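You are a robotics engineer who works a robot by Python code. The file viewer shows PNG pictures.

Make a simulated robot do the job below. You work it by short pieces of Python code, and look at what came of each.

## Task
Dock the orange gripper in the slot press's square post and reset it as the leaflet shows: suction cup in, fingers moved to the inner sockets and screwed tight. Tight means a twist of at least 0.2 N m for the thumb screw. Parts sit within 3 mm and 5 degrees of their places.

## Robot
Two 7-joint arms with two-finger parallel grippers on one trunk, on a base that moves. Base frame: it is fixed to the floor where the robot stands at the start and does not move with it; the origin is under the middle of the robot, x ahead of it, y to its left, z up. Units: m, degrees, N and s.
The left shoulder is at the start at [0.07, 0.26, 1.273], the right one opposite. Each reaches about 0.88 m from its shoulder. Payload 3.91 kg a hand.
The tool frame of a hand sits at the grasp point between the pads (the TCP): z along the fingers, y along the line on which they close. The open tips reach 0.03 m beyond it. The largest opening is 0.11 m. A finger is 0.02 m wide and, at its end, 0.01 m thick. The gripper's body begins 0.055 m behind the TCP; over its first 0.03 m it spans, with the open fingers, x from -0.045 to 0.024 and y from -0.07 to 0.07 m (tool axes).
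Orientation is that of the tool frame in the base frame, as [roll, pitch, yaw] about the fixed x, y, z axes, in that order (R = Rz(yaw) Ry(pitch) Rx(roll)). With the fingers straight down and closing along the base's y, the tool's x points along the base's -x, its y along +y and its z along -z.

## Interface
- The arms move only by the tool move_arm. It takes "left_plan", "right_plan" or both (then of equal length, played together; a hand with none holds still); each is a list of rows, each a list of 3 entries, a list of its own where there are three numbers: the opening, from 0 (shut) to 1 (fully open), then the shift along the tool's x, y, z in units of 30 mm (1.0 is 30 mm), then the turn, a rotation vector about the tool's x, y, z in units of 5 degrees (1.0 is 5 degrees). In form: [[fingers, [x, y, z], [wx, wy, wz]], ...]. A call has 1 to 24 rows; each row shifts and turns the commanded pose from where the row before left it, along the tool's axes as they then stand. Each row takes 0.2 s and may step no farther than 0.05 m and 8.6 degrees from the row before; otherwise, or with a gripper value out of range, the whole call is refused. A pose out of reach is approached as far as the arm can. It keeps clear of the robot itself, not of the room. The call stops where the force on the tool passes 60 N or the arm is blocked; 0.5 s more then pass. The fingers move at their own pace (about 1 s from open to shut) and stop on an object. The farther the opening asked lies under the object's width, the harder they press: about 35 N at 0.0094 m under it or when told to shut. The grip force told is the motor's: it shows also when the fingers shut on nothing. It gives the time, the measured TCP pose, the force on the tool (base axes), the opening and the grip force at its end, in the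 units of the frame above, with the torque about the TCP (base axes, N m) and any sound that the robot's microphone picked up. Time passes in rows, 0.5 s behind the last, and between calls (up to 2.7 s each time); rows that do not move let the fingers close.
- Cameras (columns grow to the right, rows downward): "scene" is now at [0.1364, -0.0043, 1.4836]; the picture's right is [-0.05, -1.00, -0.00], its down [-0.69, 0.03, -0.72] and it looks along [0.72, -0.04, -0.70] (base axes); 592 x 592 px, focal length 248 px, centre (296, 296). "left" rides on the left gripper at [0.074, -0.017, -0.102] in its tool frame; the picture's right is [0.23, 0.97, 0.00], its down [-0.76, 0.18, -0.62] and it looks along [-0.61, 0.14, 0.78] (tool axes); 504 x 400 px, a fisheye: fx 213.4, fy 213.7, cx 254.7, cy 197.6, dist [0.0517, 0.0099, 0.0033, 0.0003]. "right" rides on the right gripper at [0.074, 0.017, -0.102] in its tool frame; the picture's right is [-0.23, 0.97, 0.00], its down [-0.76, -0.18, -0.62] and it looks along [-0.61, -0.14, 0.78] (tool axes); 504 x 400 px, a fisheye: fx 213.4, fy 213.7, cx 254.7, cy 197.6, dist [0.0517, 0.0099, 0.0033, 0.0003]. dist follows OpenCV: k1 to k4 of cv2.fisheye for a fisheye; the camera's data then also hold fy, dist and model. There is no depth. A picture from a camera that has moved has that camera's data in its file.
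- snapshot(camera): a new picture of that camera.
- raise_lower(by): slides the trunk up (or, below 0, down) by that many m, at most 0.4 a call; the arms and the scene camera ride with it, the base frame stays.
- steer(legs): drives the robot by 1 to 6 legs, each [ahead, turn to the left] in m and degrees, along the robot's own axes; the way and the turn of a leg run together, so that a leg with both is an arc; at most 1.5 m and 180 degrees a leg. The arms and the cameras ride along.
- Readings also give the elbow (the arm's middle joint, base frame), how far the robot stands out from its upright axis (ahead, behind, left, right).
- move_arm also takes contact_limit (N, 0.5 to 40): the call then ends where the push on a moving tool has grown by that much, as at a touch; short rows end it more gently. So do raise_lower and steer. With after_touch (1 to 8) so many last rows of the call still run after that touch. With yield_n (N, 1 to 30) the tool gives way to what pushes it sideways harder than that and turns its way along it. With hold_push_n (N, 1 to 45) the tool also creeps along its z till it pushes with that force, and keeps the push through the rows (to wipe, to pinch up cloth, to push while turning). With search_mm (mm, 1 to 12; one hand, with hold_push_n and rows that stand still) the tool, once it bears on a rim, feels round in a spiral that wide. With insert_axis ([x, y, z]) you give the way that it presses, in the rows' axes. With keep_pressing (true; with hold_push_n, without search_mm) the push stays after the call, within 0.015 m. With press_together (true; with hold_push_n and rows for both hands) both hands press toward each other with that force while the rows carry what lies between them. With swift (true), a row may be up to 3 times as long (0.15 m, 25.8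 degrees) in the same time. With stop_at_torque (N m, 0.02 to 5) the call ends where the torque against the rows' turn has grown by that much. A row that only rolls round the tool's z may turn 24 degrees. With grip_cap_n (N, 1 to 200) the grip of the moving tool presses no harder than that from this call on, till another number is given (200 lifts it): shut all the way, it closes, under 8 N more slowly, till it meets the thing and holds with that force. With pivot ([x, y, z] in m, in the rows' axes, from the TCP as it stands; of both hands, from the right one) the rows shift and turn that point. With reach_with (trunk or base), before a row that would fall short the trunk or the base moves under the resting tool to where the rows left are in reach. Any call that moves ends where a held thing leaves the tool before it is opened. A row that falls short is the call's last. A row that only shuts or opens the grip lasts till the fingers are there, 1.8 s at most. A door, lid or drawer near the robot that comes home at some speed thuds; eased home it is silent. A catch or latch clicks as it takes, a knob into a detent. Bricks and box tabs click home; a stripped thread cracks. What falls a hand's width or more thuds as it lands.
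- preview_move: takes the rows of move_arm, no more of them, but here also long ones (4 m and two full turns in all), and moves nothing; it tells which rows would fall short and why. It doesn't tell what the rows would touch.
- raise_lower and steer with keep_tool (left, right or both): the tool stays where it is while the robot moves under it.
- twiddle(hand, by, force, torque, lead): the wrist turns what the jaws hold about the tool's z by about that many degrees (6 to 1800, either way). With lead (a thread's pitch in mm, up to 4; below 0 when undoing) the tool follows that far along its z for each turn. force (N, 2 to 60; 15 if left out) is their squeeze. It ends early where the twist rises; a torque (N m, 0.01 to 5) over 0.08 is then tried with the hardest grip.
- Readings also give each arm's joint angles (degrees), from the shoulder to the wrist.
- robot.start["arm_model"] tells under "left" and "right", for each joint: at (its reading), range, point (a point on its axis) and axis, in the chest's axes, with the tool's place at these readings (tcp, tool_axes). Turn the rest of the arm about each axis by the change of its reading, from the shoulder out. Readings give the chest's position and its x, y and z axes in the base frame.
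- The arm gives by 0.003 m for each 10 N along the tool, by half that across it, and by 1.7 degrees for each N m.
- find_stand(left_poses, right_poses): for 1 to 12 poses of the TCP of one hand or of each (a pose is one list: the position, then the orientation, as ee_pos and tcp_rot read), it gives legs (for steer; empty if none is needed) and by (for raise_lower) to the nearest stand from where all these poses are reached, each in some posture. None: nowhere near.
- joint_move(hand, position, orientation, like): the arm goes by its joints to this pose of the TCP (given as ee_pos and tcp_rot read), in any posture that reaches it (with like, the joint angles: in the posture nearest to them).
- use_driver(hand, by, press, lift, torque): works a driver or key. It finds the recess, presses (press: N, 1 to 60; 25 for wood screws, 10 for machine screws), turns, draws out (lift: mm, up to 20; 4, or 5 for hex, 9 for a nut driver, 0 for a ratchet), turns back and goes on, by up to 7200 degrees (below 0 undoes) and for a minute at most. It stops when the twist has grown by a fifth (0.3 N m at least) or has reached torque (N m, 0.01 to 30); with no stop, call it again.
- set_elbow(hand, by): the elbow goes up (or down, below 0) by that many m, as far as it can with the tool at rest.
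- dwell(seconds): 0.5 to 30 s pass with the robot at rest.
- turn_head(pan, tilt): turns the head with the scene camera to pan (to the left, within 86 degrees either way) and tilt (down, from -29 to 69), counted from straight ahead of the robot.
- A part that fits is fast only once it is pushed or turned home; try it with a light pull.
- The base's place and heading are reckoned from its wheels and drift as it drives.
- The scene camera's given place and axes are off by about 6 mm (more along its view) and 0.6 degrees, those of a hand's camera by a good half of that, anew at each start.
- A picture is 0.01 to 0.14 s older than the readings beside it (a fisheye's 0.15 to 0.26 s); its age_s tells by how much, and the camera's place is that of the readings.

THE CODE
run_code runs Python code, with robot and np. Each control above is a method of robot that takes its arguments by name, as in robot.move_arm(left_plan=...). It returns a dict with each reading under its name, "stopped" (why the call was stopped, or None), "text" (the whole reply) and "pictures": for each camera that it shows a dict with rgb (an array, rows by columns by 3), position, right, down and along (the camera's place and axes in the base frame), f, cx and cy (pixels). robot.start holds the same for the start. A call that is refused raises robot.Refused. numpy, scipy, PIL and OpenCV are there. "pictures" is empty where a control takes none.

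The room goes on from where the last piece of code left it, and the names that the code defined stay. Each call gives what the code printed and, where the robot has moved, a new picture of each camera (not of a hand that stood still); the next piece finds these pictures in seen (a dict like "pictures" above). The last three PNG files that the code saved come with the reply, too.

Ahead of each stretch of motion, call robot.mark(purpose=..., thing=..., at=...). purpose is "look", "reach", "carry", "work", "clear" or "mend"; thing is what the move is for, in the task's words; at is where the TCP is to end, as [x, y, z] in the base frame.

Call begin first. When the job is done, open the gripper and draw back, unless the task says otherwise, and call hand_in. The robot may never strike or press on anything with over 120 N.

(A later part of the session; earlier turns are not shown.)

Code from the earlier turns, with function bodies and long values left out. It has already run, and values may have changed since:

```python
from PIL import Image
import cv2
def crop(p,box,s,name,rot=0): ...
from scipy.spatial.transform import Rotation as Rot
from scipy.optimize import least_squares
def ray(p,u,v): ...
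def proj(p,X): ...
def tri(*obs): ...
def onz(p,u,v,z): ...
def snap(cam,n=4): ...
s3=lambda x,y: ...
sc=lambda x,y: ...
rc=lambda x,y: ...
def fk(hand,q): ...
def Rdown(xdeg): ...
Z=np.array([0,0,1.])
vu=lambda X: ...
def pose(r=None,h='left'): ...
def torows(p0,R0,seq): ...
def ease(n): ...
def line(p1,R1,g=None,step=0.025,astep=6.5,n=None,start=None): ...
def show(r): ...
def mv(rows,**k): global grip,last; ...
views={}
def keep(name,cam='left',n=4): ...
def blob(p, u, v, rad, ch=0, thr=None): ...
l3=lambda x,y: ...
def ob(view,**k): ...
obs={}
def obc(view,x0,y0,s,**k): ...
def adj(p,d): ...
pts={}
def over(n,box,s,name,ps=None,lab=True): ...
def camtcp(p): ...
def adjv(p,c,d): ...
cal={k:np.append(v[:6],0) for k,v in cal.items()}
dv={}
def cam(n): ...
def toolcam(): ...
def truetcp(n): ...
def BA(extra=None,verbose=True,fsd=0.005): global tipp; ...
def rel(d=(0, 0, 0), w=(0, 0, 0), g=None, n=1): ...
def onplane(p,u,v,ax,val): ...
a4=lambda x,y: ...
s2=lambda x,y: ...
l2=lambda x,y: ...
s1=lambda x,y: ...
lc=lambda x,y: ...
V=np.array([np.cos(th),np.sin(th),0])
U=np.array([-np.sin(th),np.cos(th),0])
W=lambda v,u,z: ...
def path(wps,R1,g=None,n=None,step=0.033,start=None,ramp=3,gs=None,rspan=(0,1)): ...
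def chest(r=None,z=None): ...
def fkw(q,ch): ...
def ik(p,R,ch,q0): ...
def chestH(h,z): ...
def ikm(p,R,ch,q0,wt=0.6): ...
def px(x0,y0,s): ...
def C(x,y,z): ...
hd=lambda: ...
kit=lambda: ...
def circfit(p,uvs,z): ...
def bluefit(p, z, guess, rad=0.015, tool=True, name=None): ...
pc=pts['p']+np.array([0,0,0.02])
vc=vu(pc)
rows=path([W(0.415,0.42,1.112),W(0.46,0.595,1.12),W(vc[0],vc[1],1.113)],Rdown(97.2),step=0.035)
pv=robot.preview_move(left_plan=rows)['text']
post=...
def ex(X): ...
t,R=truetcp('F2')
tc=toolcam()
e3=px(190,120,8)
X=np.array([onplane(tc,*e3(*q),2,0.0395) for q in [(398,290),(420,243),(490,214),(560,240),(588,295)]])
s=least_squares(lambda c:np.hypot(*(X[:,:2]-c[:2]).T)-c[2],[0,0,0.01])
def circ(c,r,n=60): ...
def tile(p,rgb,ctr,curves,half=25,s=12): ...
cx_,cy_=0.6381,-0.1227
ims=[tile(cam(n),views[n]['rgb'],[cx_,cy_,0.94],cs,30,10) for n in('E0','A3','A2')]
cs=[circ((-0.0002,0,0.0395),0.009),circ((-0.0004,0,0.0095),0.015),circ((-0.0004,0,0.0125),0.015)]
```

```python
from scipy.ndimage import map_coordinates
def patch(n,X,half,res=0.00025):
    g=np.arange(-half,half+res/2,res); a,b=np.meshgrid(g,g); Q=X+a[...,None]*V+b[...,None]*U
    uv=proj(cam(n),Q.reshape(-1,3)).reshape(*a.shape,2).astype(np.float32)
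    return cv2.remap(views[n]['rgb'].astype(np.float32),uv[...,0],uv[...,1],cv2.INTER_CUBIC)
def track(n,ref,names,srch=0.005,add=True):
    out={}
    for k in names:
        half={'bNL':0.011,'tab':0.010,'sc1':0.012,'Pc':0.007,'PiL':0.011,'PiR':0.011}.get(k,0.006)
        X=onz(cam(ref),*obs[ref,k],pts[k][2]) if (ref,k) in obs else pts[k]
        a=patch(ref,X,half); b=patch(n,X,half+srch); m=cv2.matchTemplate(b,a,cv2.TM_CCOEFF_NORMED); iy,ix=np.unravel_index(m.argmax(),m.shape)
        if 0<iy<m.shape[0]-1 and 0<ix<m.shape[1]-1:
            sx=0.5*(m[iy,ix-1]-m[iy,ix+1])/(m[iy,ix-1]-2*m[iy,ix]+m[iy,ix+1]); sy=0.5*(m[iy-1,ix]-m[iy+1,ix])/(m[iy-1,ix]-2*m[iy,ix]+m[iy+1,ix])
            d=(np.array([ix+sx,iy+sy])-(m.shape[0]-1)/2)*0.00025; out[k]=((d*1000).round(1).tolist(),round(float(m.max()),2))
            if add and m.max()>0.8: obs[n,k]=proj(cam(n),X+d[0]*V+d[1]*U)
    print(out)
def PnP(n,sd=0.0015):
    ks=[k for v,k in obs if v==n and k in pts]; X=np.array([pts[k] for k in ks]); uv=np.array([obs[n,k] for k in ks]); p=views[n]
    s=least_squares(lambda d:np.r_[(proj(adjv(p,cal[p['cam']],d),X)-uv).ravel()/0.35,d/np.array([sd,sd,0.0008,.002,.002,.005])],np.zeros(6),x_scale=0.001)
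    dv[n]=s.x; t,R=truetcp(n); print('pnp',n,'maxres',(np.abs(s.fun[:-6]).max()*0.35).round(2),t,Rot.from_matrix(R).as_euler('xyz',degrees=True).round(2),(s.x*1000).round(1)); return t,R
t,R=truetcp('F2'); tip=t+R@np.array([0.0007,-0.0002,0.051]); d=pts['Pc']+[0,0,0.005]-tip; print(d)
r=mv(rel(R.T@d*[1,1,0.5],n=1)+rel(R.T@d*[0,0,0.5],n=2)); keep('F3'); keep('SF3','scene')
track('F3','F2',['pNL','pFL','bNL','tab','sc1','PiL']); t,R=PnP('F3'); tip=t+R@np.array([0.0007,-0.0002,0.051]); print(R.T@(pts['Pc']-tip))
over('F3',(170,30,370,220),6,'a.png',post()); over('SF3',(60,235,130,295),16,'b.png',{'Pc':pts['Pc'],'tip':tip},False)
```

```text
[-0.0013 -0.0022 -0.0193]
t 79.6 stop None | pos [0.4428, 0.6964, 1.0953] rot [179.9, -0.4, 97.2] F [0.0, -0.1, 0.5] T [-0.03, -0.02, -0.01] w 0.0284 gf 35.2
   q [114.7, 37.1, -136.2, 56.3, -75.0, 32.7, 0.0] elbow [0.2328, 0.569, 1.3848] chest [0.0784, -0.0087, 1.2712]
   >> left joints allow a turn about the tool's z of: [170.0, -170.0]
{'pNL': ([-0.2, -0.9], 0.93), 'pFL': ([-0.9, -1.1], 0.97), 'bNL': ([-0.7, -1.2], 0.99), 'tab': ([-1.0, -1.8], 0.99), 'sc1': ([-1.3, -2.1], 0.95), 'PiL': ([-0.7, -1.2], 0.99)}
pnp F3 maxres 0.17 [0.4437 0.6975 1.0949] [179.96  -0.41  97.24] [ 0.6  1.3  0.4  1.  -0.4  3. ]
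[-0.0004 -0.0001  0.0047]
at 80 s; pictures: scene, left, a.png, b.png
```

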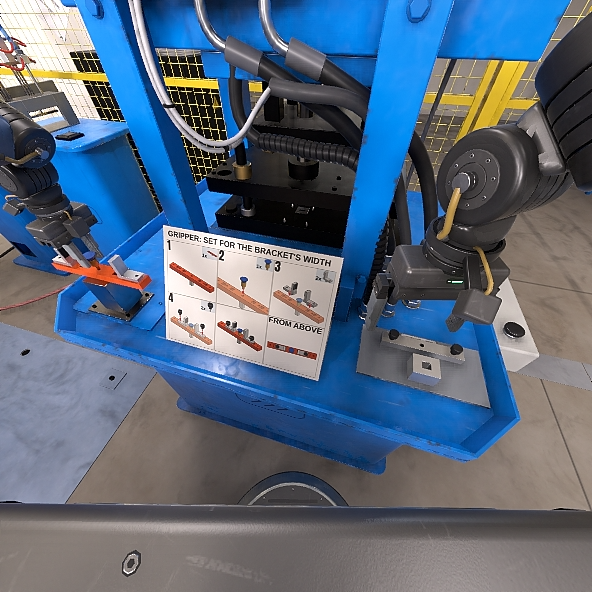

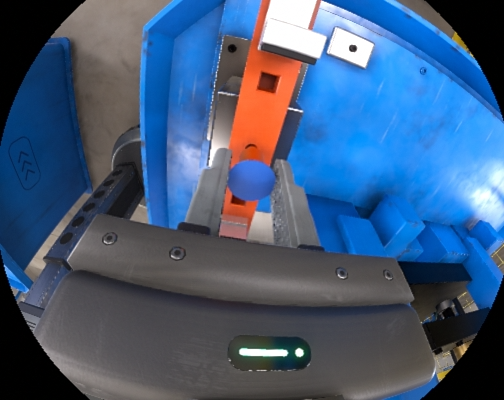

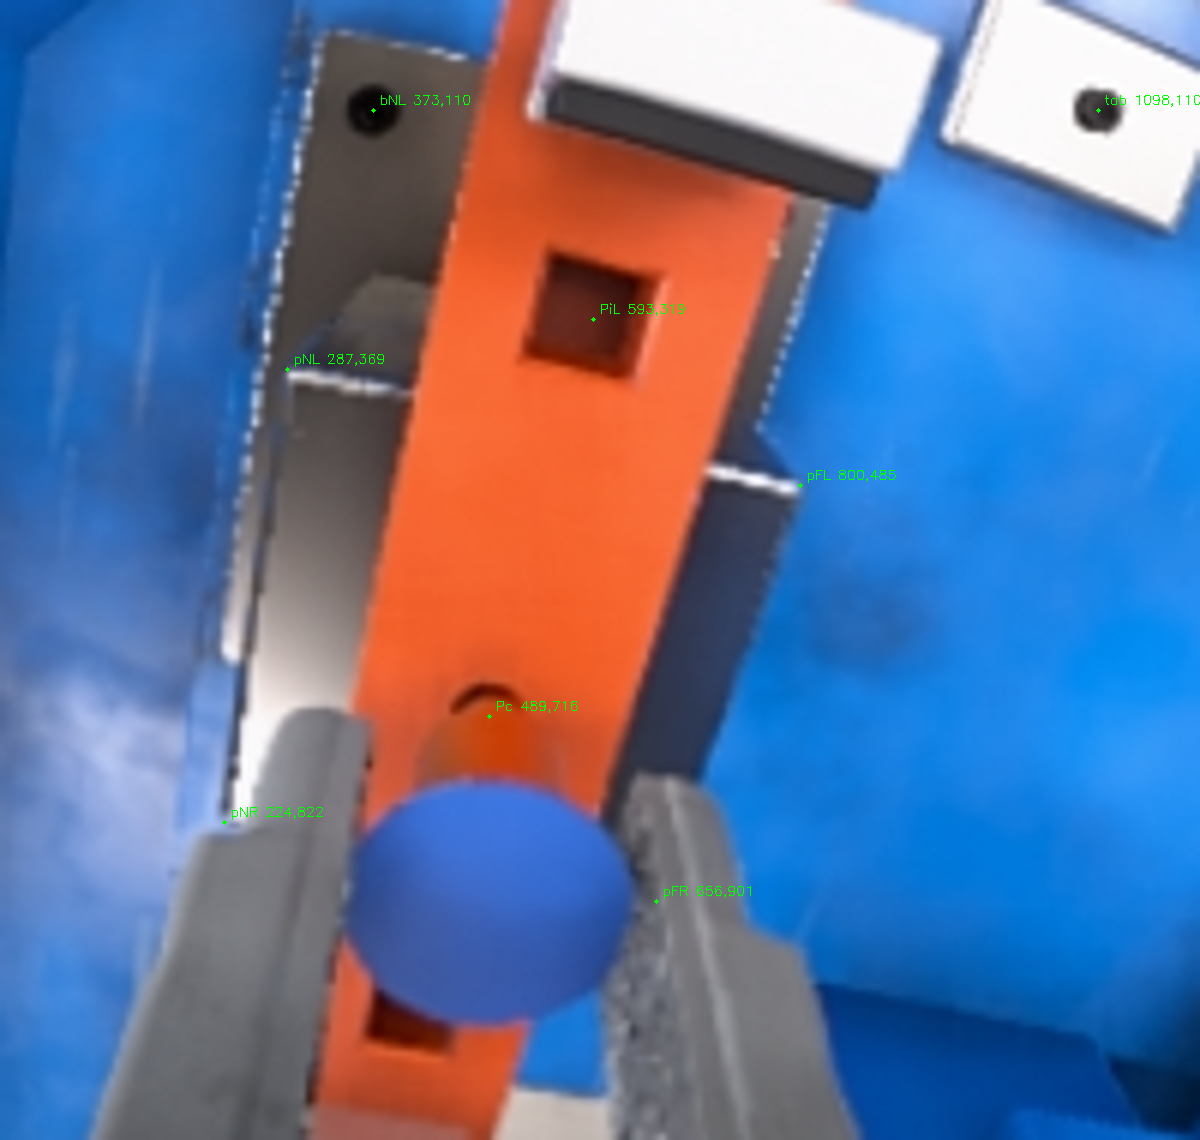

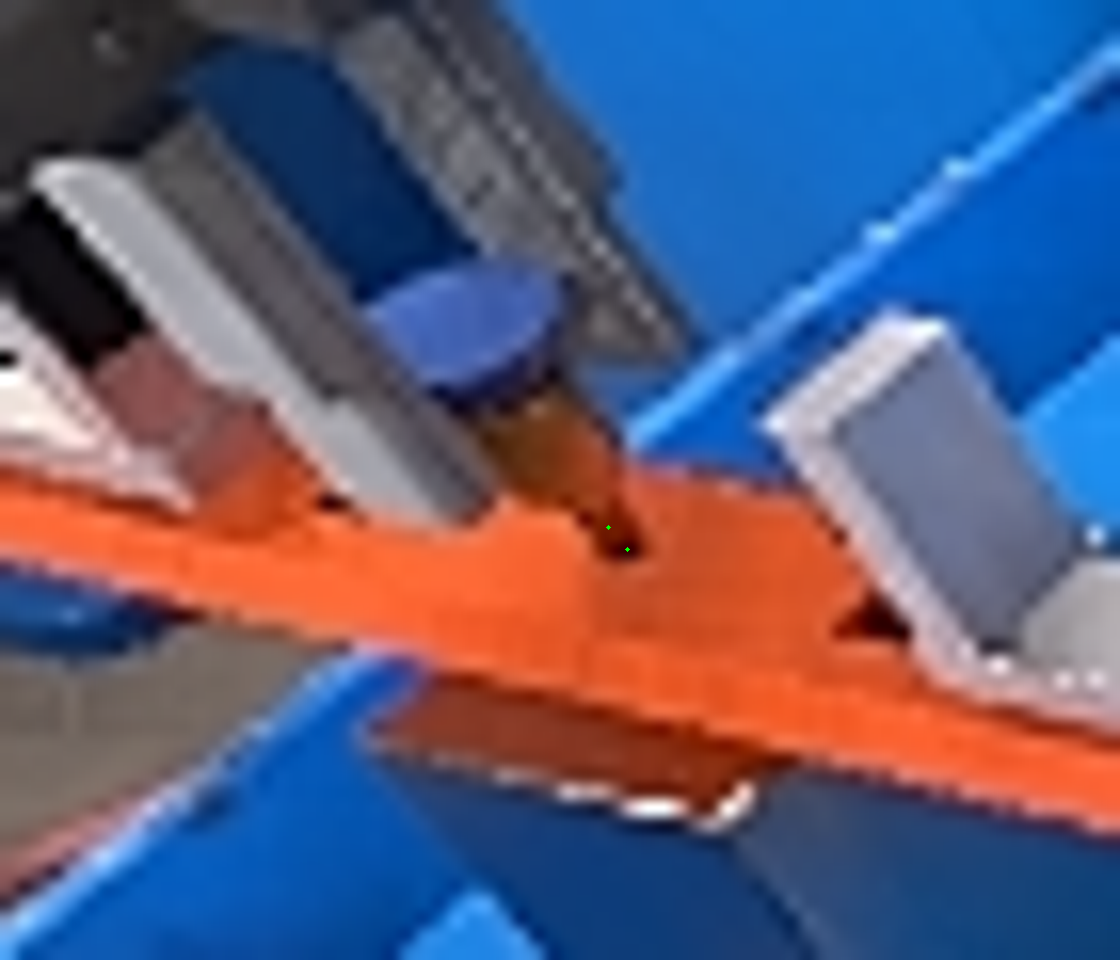

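```python
robot.mark(purpose="work",thing="suction cup",at=[0.4435,0.6975,1.078])
dn=R.T@np.array([0,0,-1.])
r=mv(rel(dn*0.003+[-0.0003,0,0])+rel(dn*0.0132,n=5),contact_limit=4); keep('F4'); keep('SF4','scene'); print(bluefit(views['F4'],0.0112,(0,0)))
track('F4','F3',['pNL','pFL','bNL','tab','sc1','PiL']); t,R=PnP('F4')
over('F4',(170,30,370,220),6,'a.png',{}); over('SF4',(60,235,130,295),16,'b.png',{},False)
```

```text
t 81.0 stop stopped in row 5 (left hand): the force on the tool changed by as much as was asked; the commanded pose now lies on the row's line, as far along as the tool got | pos [0.4434, 0.6962, 1.0863] rot [-180.0, -0.3, 97.2] F [0.3, -0.8, -3.6] T [-0.02, 0.02, 0.0] w 0.0284 gf 35.4
   q [113.9, 37.4, -135.7, 56.6, -74.5, 32.0, 0.5] elbow [0.2345, 0.5698, 1.3818] chest [0.0785, -0.0086, 1.2711]
   >> left joints allow a turn about the tool's z of: [180.0, -170.0]
   >> stopped in row 5 (left hand): the force on the tool changed by as much as was asked; the commanded pose now lies on the row's line, as far along as the tool got
(array([-0.0003,  0.0001,  0.0153]), np.float64(0.00020435754294951657))
{'pNL': ([0.2, -0.9], 0.87), 'pFL': ([-0.1, -0.9], 0.98), 'bNL': ([-0.2, -0.4], 0.99), 'tab': ([0.5, -0.6], 0.99), 'sc1': ([1.0, -0.7], 0.96), 'PiL': ([-0.1, -0.7], 0.99)}
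pnp F4 maxres 0.29 [0.4435 0.6971 1.0869] [179.99  -0.25  97.16] [-0.   0.8 -0.2 -0.8  0.5  1.2]
at 81 s; pictures: scene, left, a.png, b.png
```

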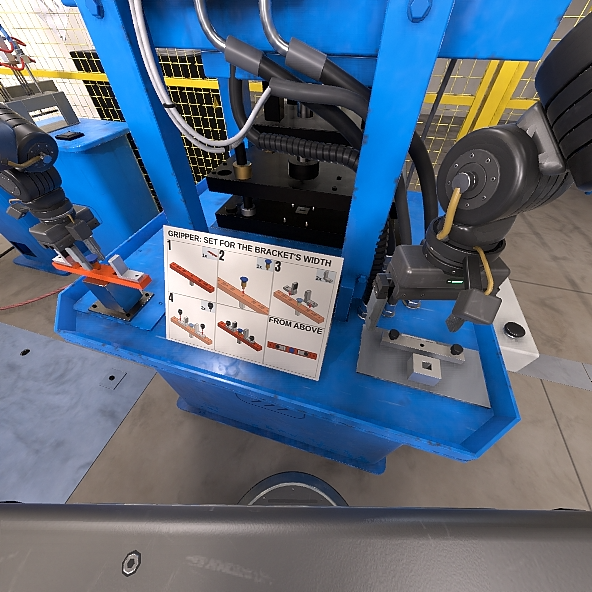

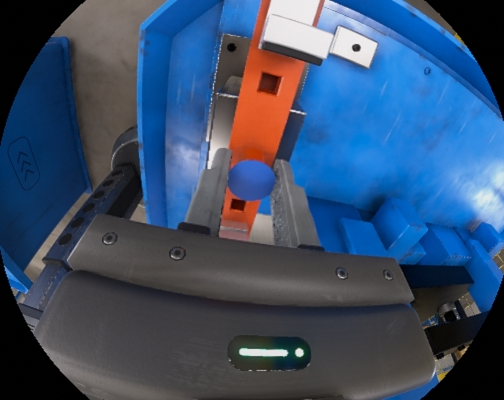

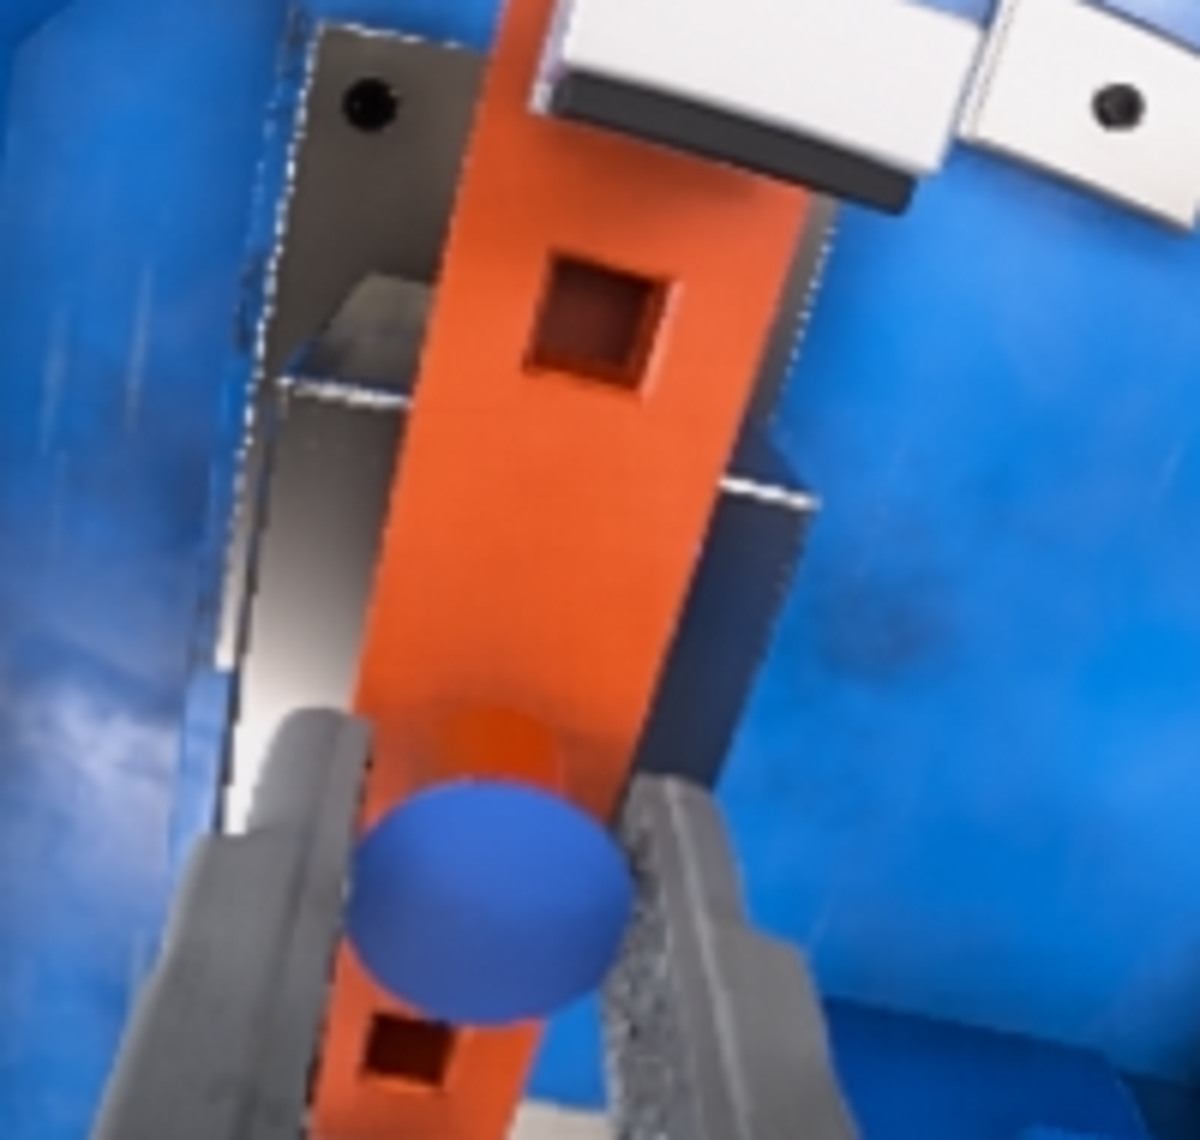

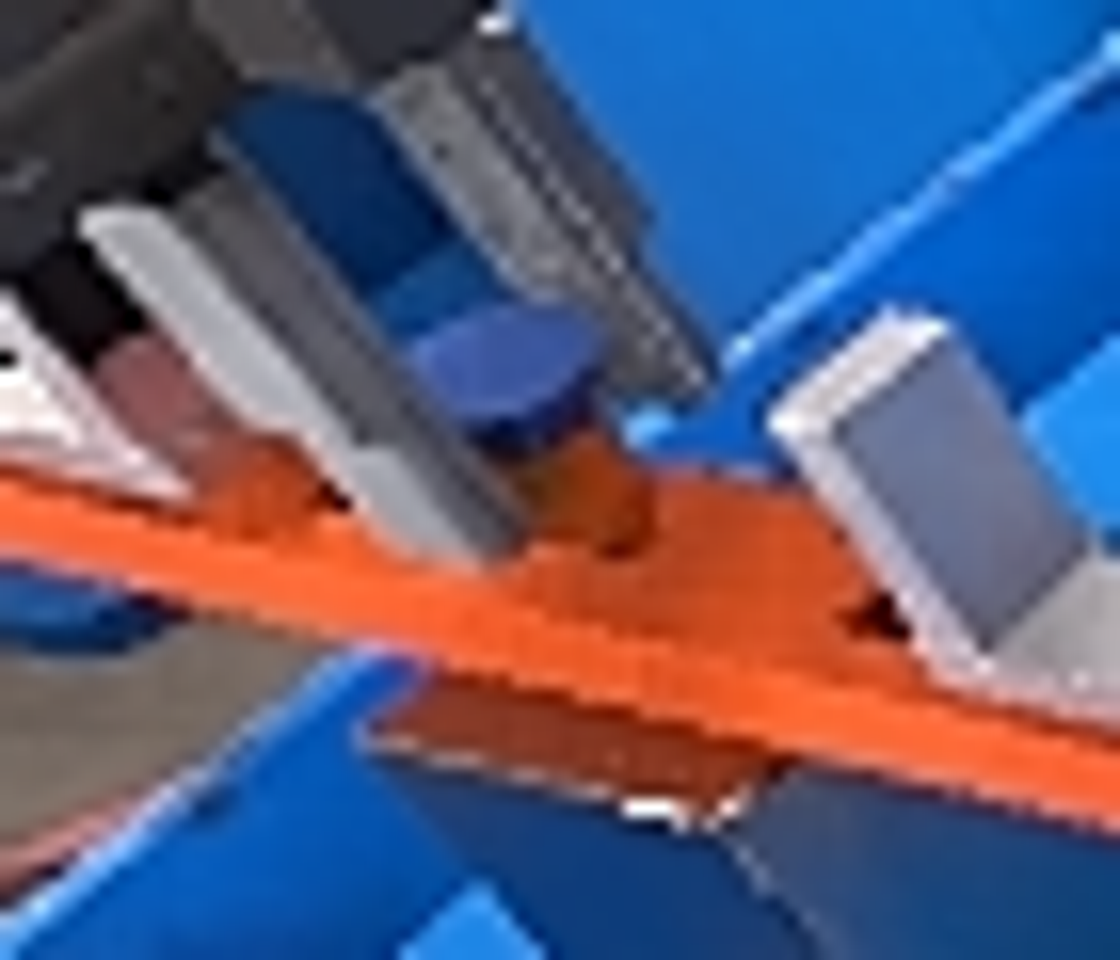

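```python
dn=R.T@np.array([0,0,-1.])
r=mv(rel(dn*0.016,n=6)+rel(n=2),contact_limit=24); keep('F5'); keep('SF5','scene'); print(bluefit(views['F5'],0.0112,(0,0)))
track('F5','F4',['pNL','pFL','bNL','tab','sc1','PiL']); t,R=PnP('F5')
over('F5',(170,30,370,220),6,'a.png',{}); over('SF5',(60,235,130,295),16,'b.png',{},False)
```

```text
t 82.8 stop None | pos [0.4425, 0.6954, 1.0801] rot [179.7, -0.4, 97.4] F [0.4, 3.5, 14.2] T [0.03, 0.02, -0.03] w 0.0284 gf 35.4
   q [112.8, 37.8, -135.0, 56.8, -73.6, 31.1, 1.0] elbow [0.2286, 0.5709, 1.3701] chest [0.0758, -0.0101, 1.2716]
   >> left joints allow a turn about the tool's z of: [180.0, -170.0]
   >> heard: snap
(array([-0.0003,  0.0001,  0.0153]), np.float64(0.0001544747381550726))
{'pNL': ([2.6, 0.3], 0.83), 'pFL': ([1.0, 0.2], 0.97), 'bNL': ([2.3, -0.4], 0.99), 'tab': ([1.1, -0.8], 0.99), 'sc1': ([0.2, -1.2], 0.95), 'PiL': ([1.9, 0.1], 0.99)}
pnp F5 maxres 0.68 [0.4433 0.6967 1.0797] [179.7   -0.47  97.31] [-2.  -0.1  1.8  0.9 -0.1  1.7]
at 83 s; pictures: scene, left, a.png, b.png
```

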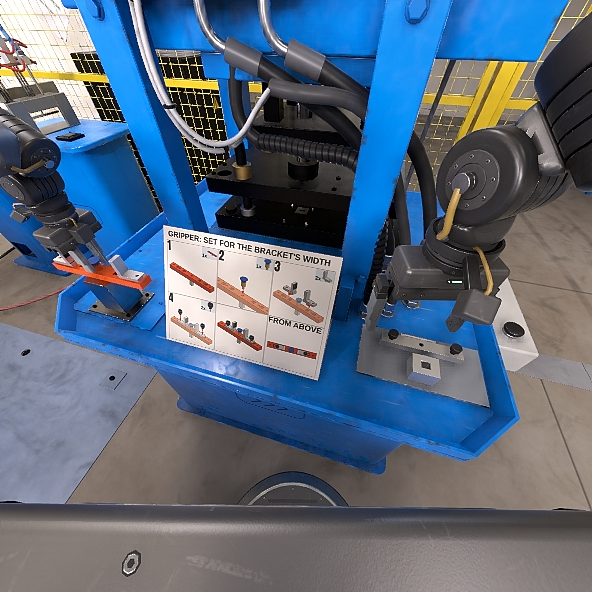

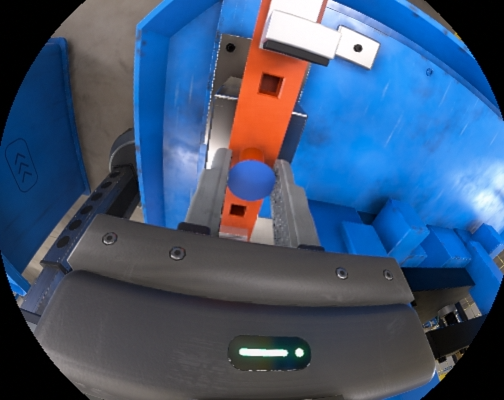

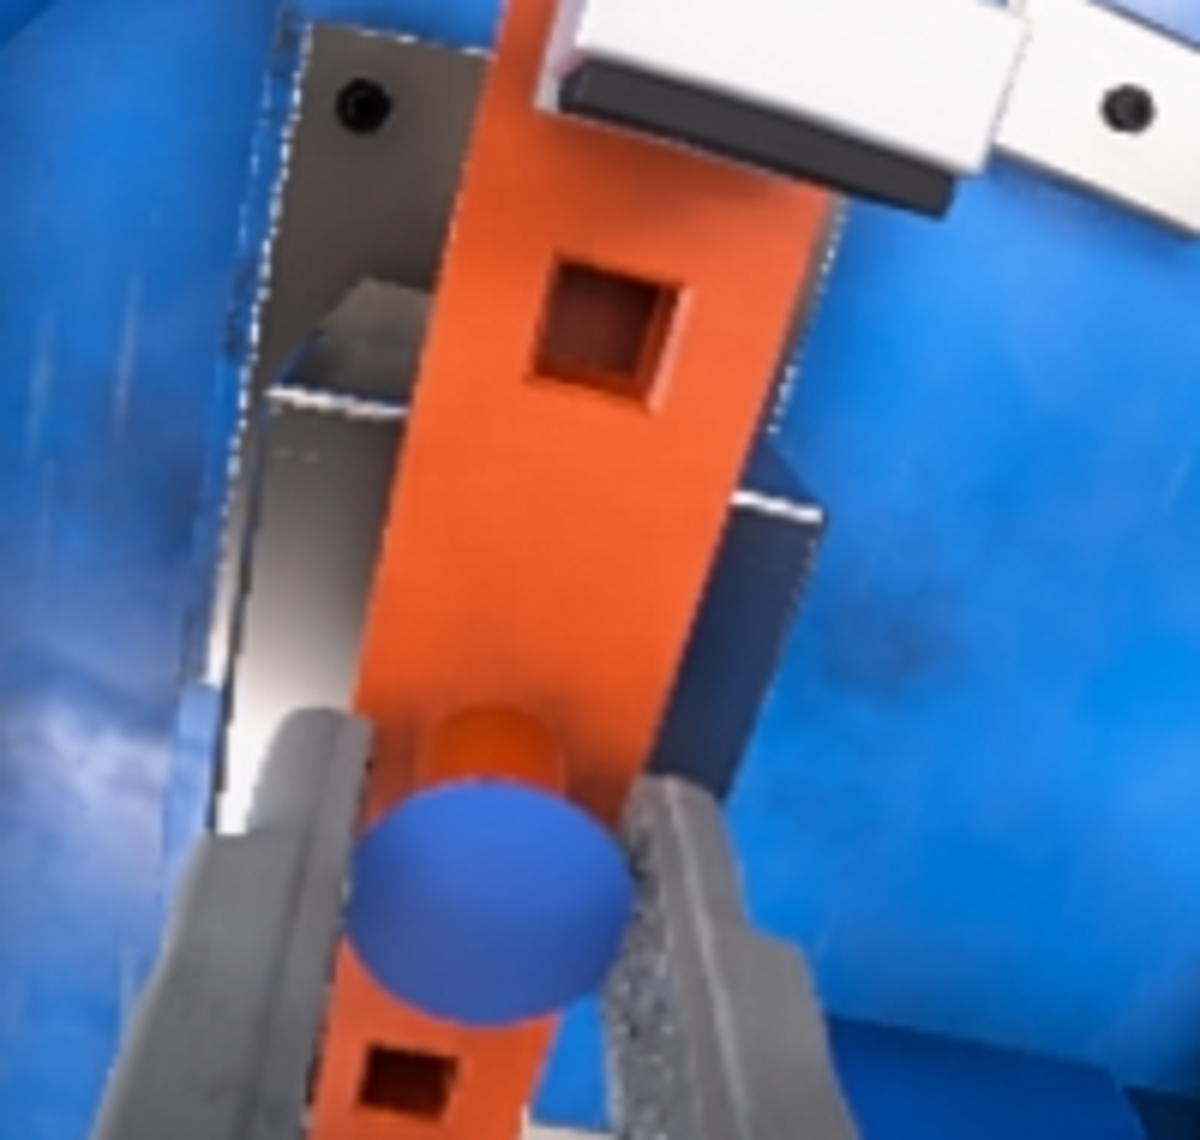

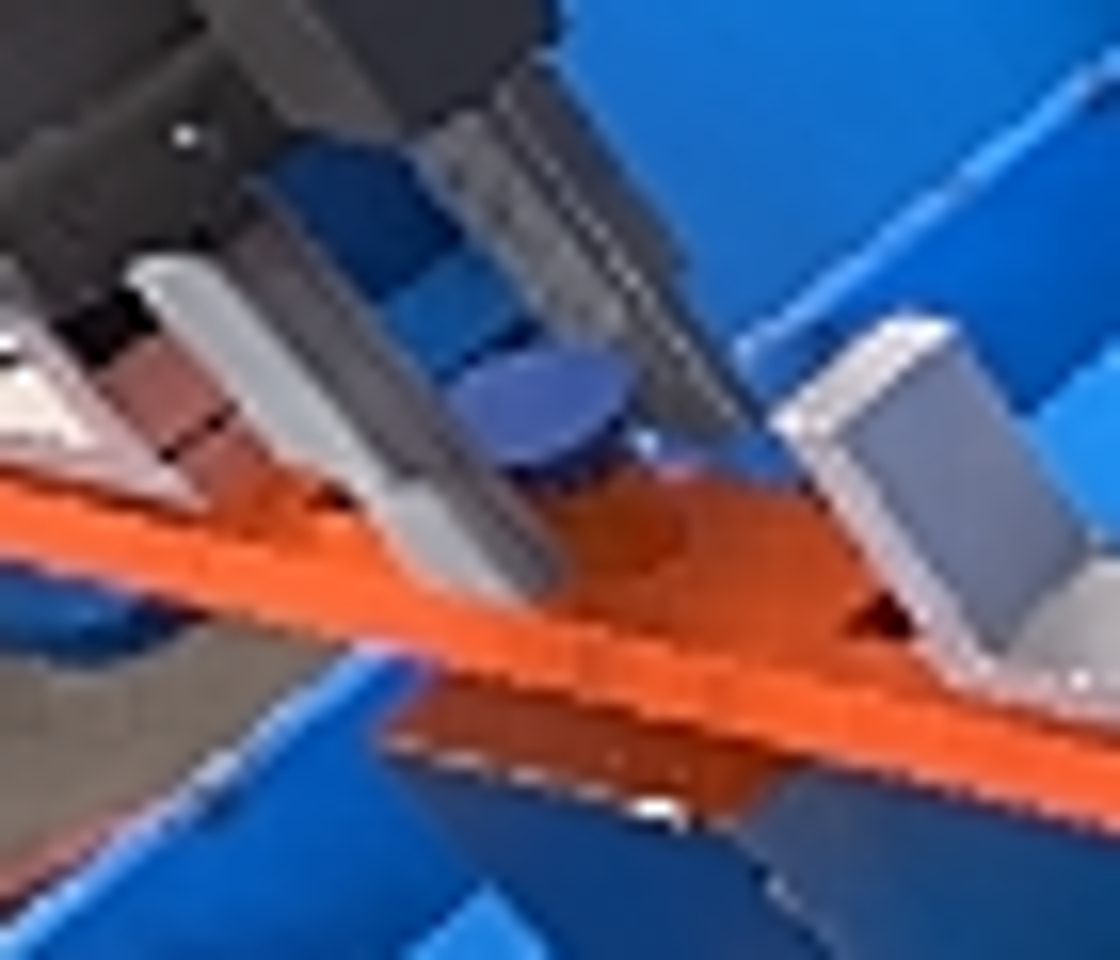

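```python
r=mv(rel(-dn*0.0092,n=3)+rel(n=2)); keep('F6'); print(bluefit(views['F6'],0.0112,(0,0)))
track('F6','F2',['pFL','bNL','tab','sc1','PiL']); t,R=PnP('F6')
over('F6',(230,0,380,110),8,'a.png',{}); over('F2',(230,0,380,110),8,'b.png',{})
```

```text
t 83.9 stop None | pos [0.4427, 0.6958, 1.0801] rot [-179.9, 0.0, 97.3] F [-0.7, -1.2, -4.5] T [-0.11, 0.0, 0.0] w 0.0284 gf 35.1
   q [113.0, 37.7, -135.2, 56.6, -74.1, 31.6, 0.6] elbow [0.2339, 0.5696, 1.3736] chest [0.0785, -0.0081, 1.2722]
   >> left joints allow a turn about the tool's z of: [180.0, -170.0]
(array([-0.0003,  0.    ,  0.0153]), np.float64(0.00017528514495177786))
{'pFL': ([-0.3, -0.0], 0.95), 'bNL': ([-0.3, -0.1], 0.98), 'tab': ([0.0, -0.2], 0.99), 'sc1': ([0.2, 0.1], 0.97), 'PiL': ([0.0, 0.0], 0.99)}
pnp F6 maxres 0.19 [0.4438 0.6971 1.0797] [-179.92   -0.05   97.29] [ 0.1  0.  -0.1  0.1  0.1  0.9]
at 84 s; pictures: scene, a.png, b.png
```

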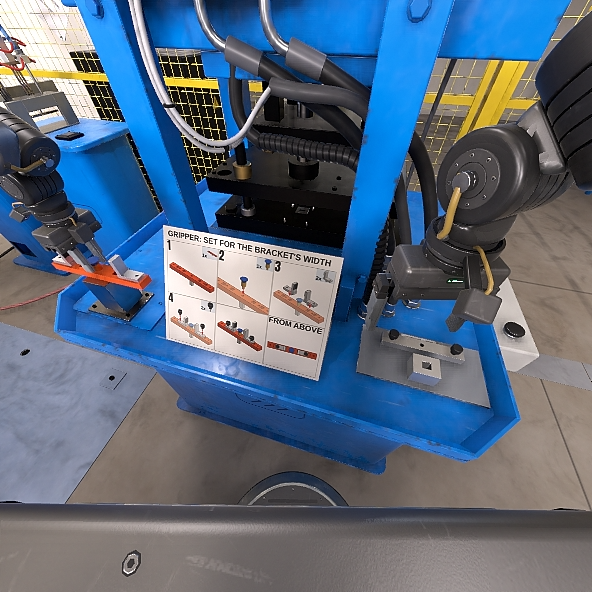

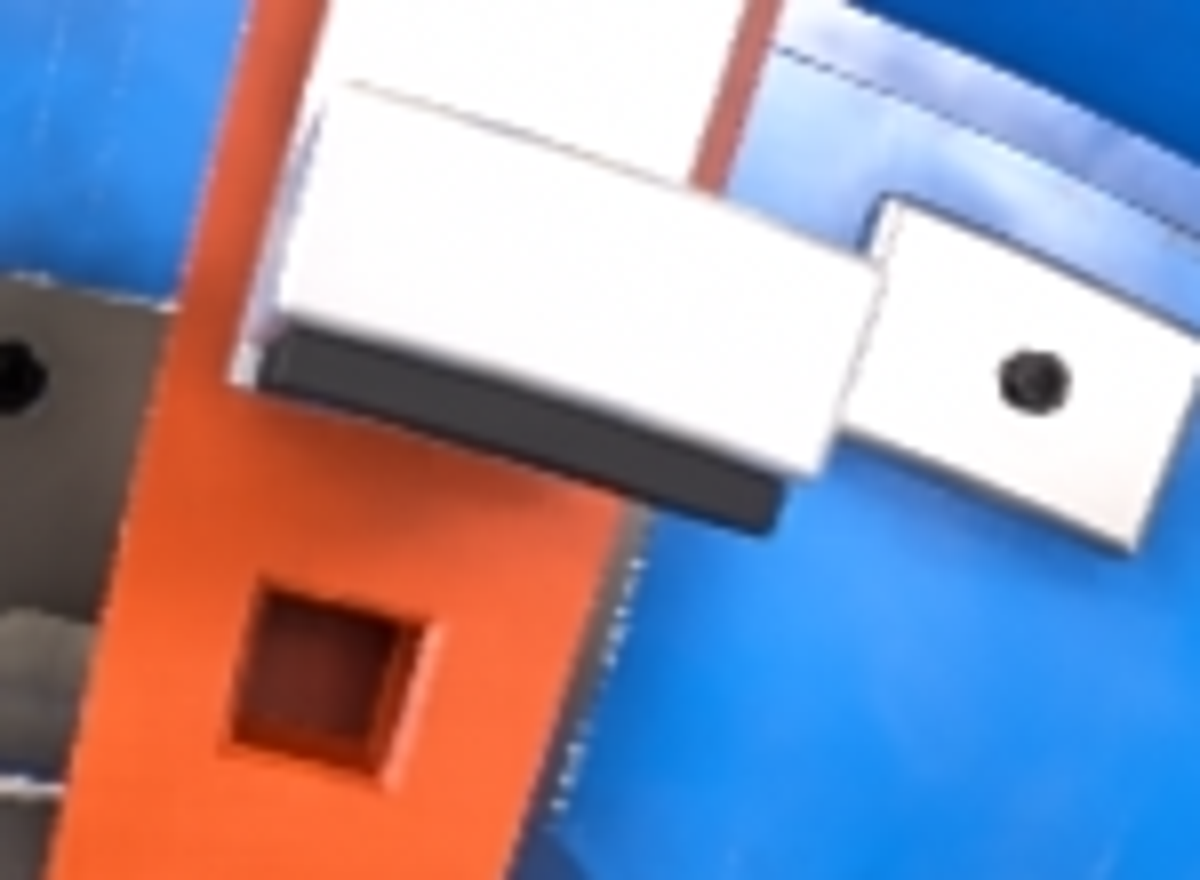

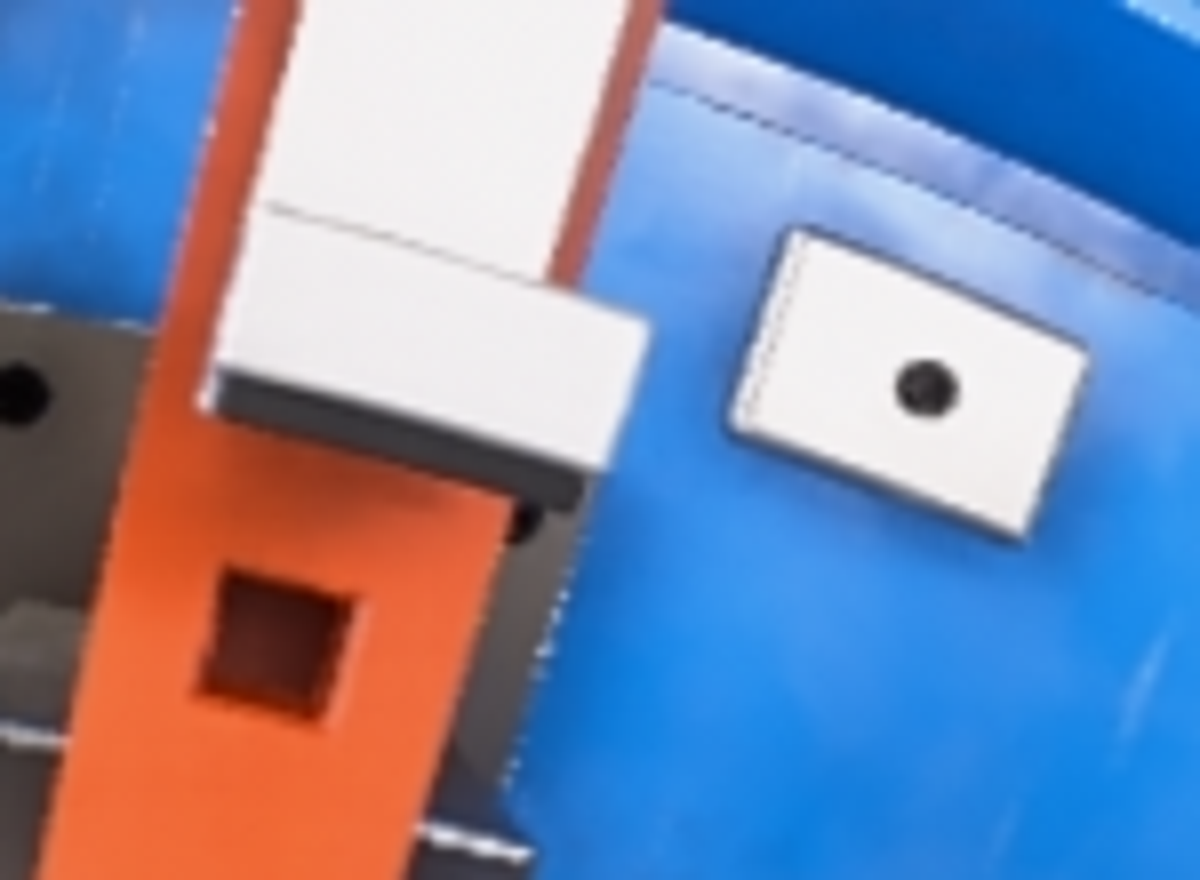

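```python
BRl=np.array([0.448,0.0875,0.897]); sl=np.array([0.539,0.5258,1.155])-np.array([0.3867,0.4998,0.897]); sl-=U*(sl@U); sl/=np.linalg.norm(sl)
def rect(n,O,ax,ay,w,h,res):
    a,b=np.meshgrid(np.arange(0,w,res),np.arange(0,h,res)); Q=O+a[...,None]*ax+b[...,None]*ay
    uv=proj(cam(n),Q.reshape(-1,3)).reshape(*a.shape,2).astype(np.float32)
    return cv2.remap(views[n]['rgb'],uv[...,0],uv[...,1],cv2.INTER_CUBIC)
Image.fromarray(rect('D2',BRl+U*0.15+sl*0.24,-U,-sl,0.15,0.11,0.00012)).save('a.png')
Image.fromarray(rect('B3',BRl+U*0.285+sl*0.24,-U,-sl,0.15,0.11,0.00012)).save('b.png')
Image.fromarray(rect('F1',BRl+U*0.15+sl*0.10,-U,-sl,0.15,0.07,0.00012)).save('c.png')
```

```text
at 84 s; pictures: a.png, b.png, c.png
```

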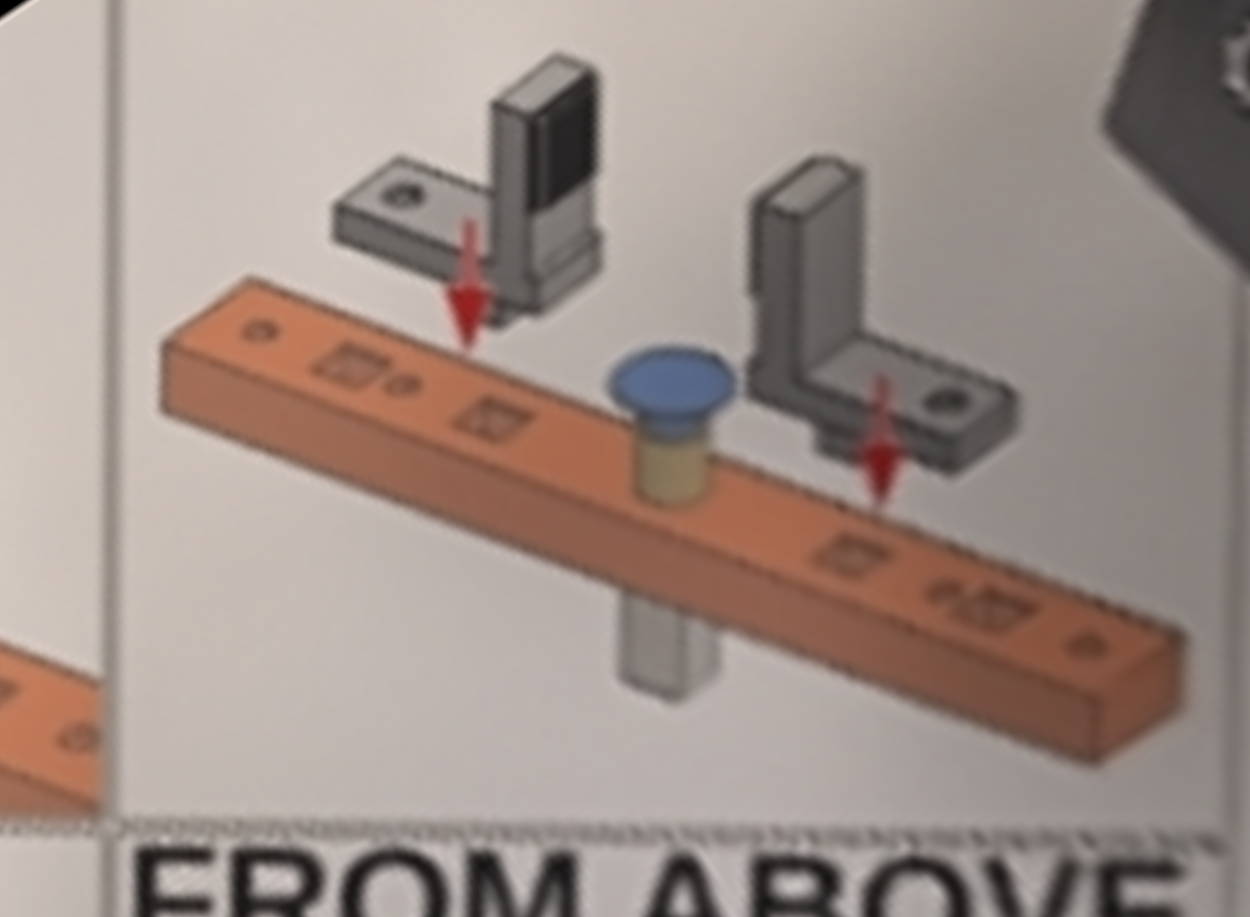

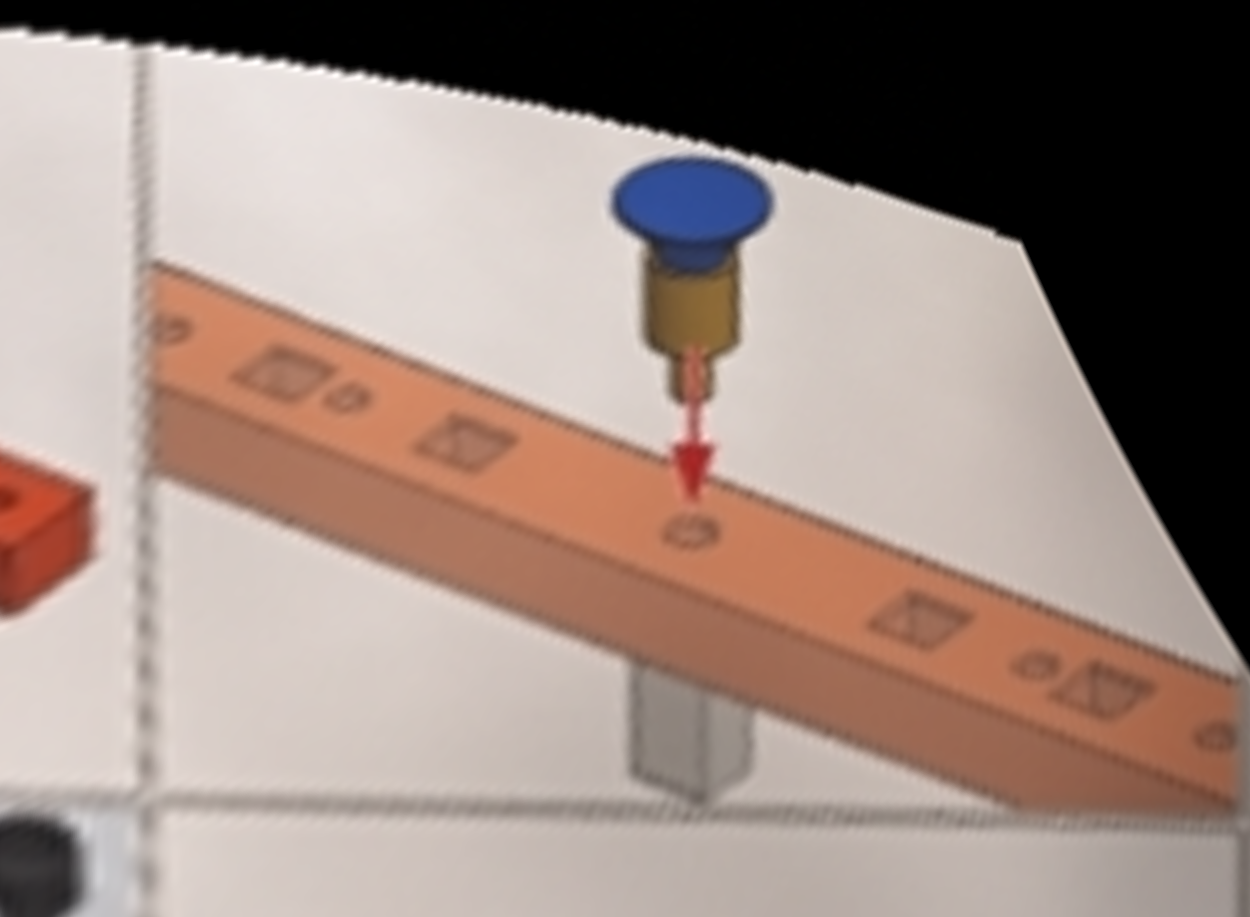

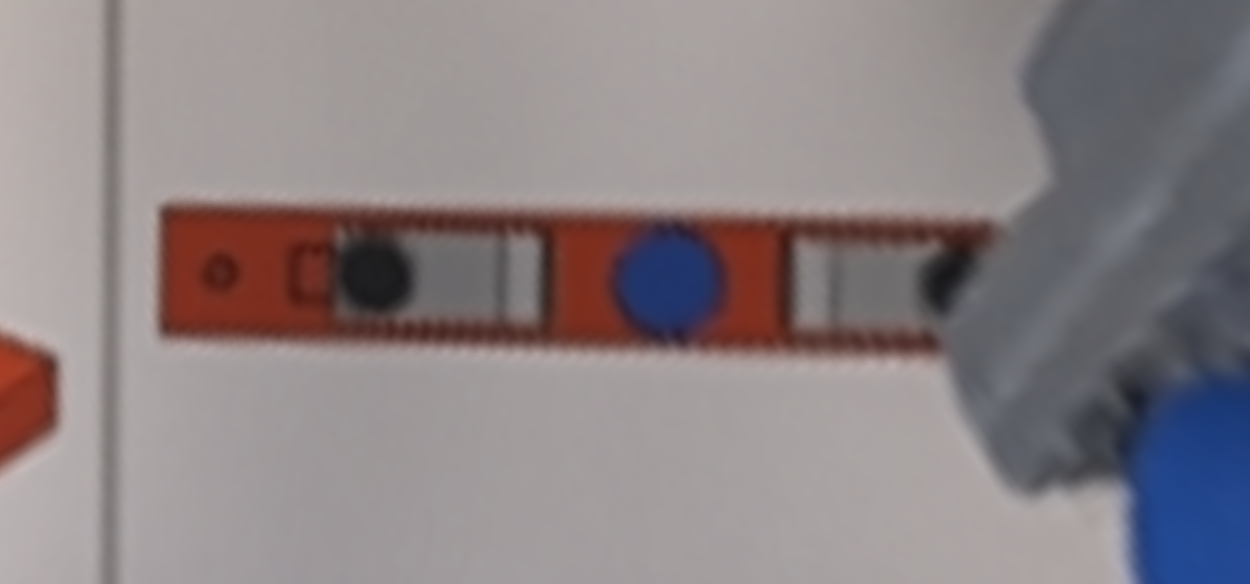

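```python
robot.mark(purpose="clear",thing="suction cup",at=[0.4438,0.697,1.085])
r=mv(rel(dn*0.002,g=0)+rel(g=0.38,n=2))
ub=pts['PiL']-pts['Pc']; ub[2]=0; ub/=np.linalg.norm(ub); yb=np.degrees(np.arctan2(ub[1],ub[0])); vb=np.cross(ub,Z); print(yb)
Bp=lambda s,z,v=0:pts['Pc']+ub*s+vb*v+Z*z
pts['PiR']=Bp(-0.053,0)
tg=Bp(0.084,0.053)
robot.mark(purpose="reach",thing="left finger",at=tg.tolist())
rows=path([Bp(0.03,0.05),tg],Rdown(yb),start=truetcp('F6'),step=0.022,ramp=2)
pv=robot.preview_move(left_plan=rows+rel((0,0,-0.022)))['text']; print(pv)
if pv.startswith('every'):
    r=mv(rows); keep('G1'); keep('SG1','scene')
    track('G1','F2',['pFL','pNL','bNL','tab','sc1']); t,R=PnP('G1')
    over('G1',(170,60,380,245),6,'a.png',post())
```

```text
t 85.5 stop None | pos [0.4428, 0.6949, 1.0803] rot [-179.9, 0.0, 97.3] F [0.6, -0.4, 0.4] T [-0.01, -0.01, 0.0] w 0.0415 gf 0.0
   q [113.0, 37.7, -135.1, 56.7, -74.1, 31.5, 0.7] elbow [0.2339, 0.5696, 1.3736] chest [0.0782, -0.0084, 1.2723]
   >> left joints allow a turn about the tool's z of: [180.0, -170.0]
97.06384485972623
len 0.087 rows 6 max step 0.0217
left hand would fall short: row 4, 5, 6, 7 (row 4: joint 3 at its end (1 is at the shoulder); short by 0.009 m and 0.0 degrees; another posture of the arm reaches the last pose; with reach_with the robot looks for a place from which the rows are in reach)
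at 86 s; pictures: scene, left
```

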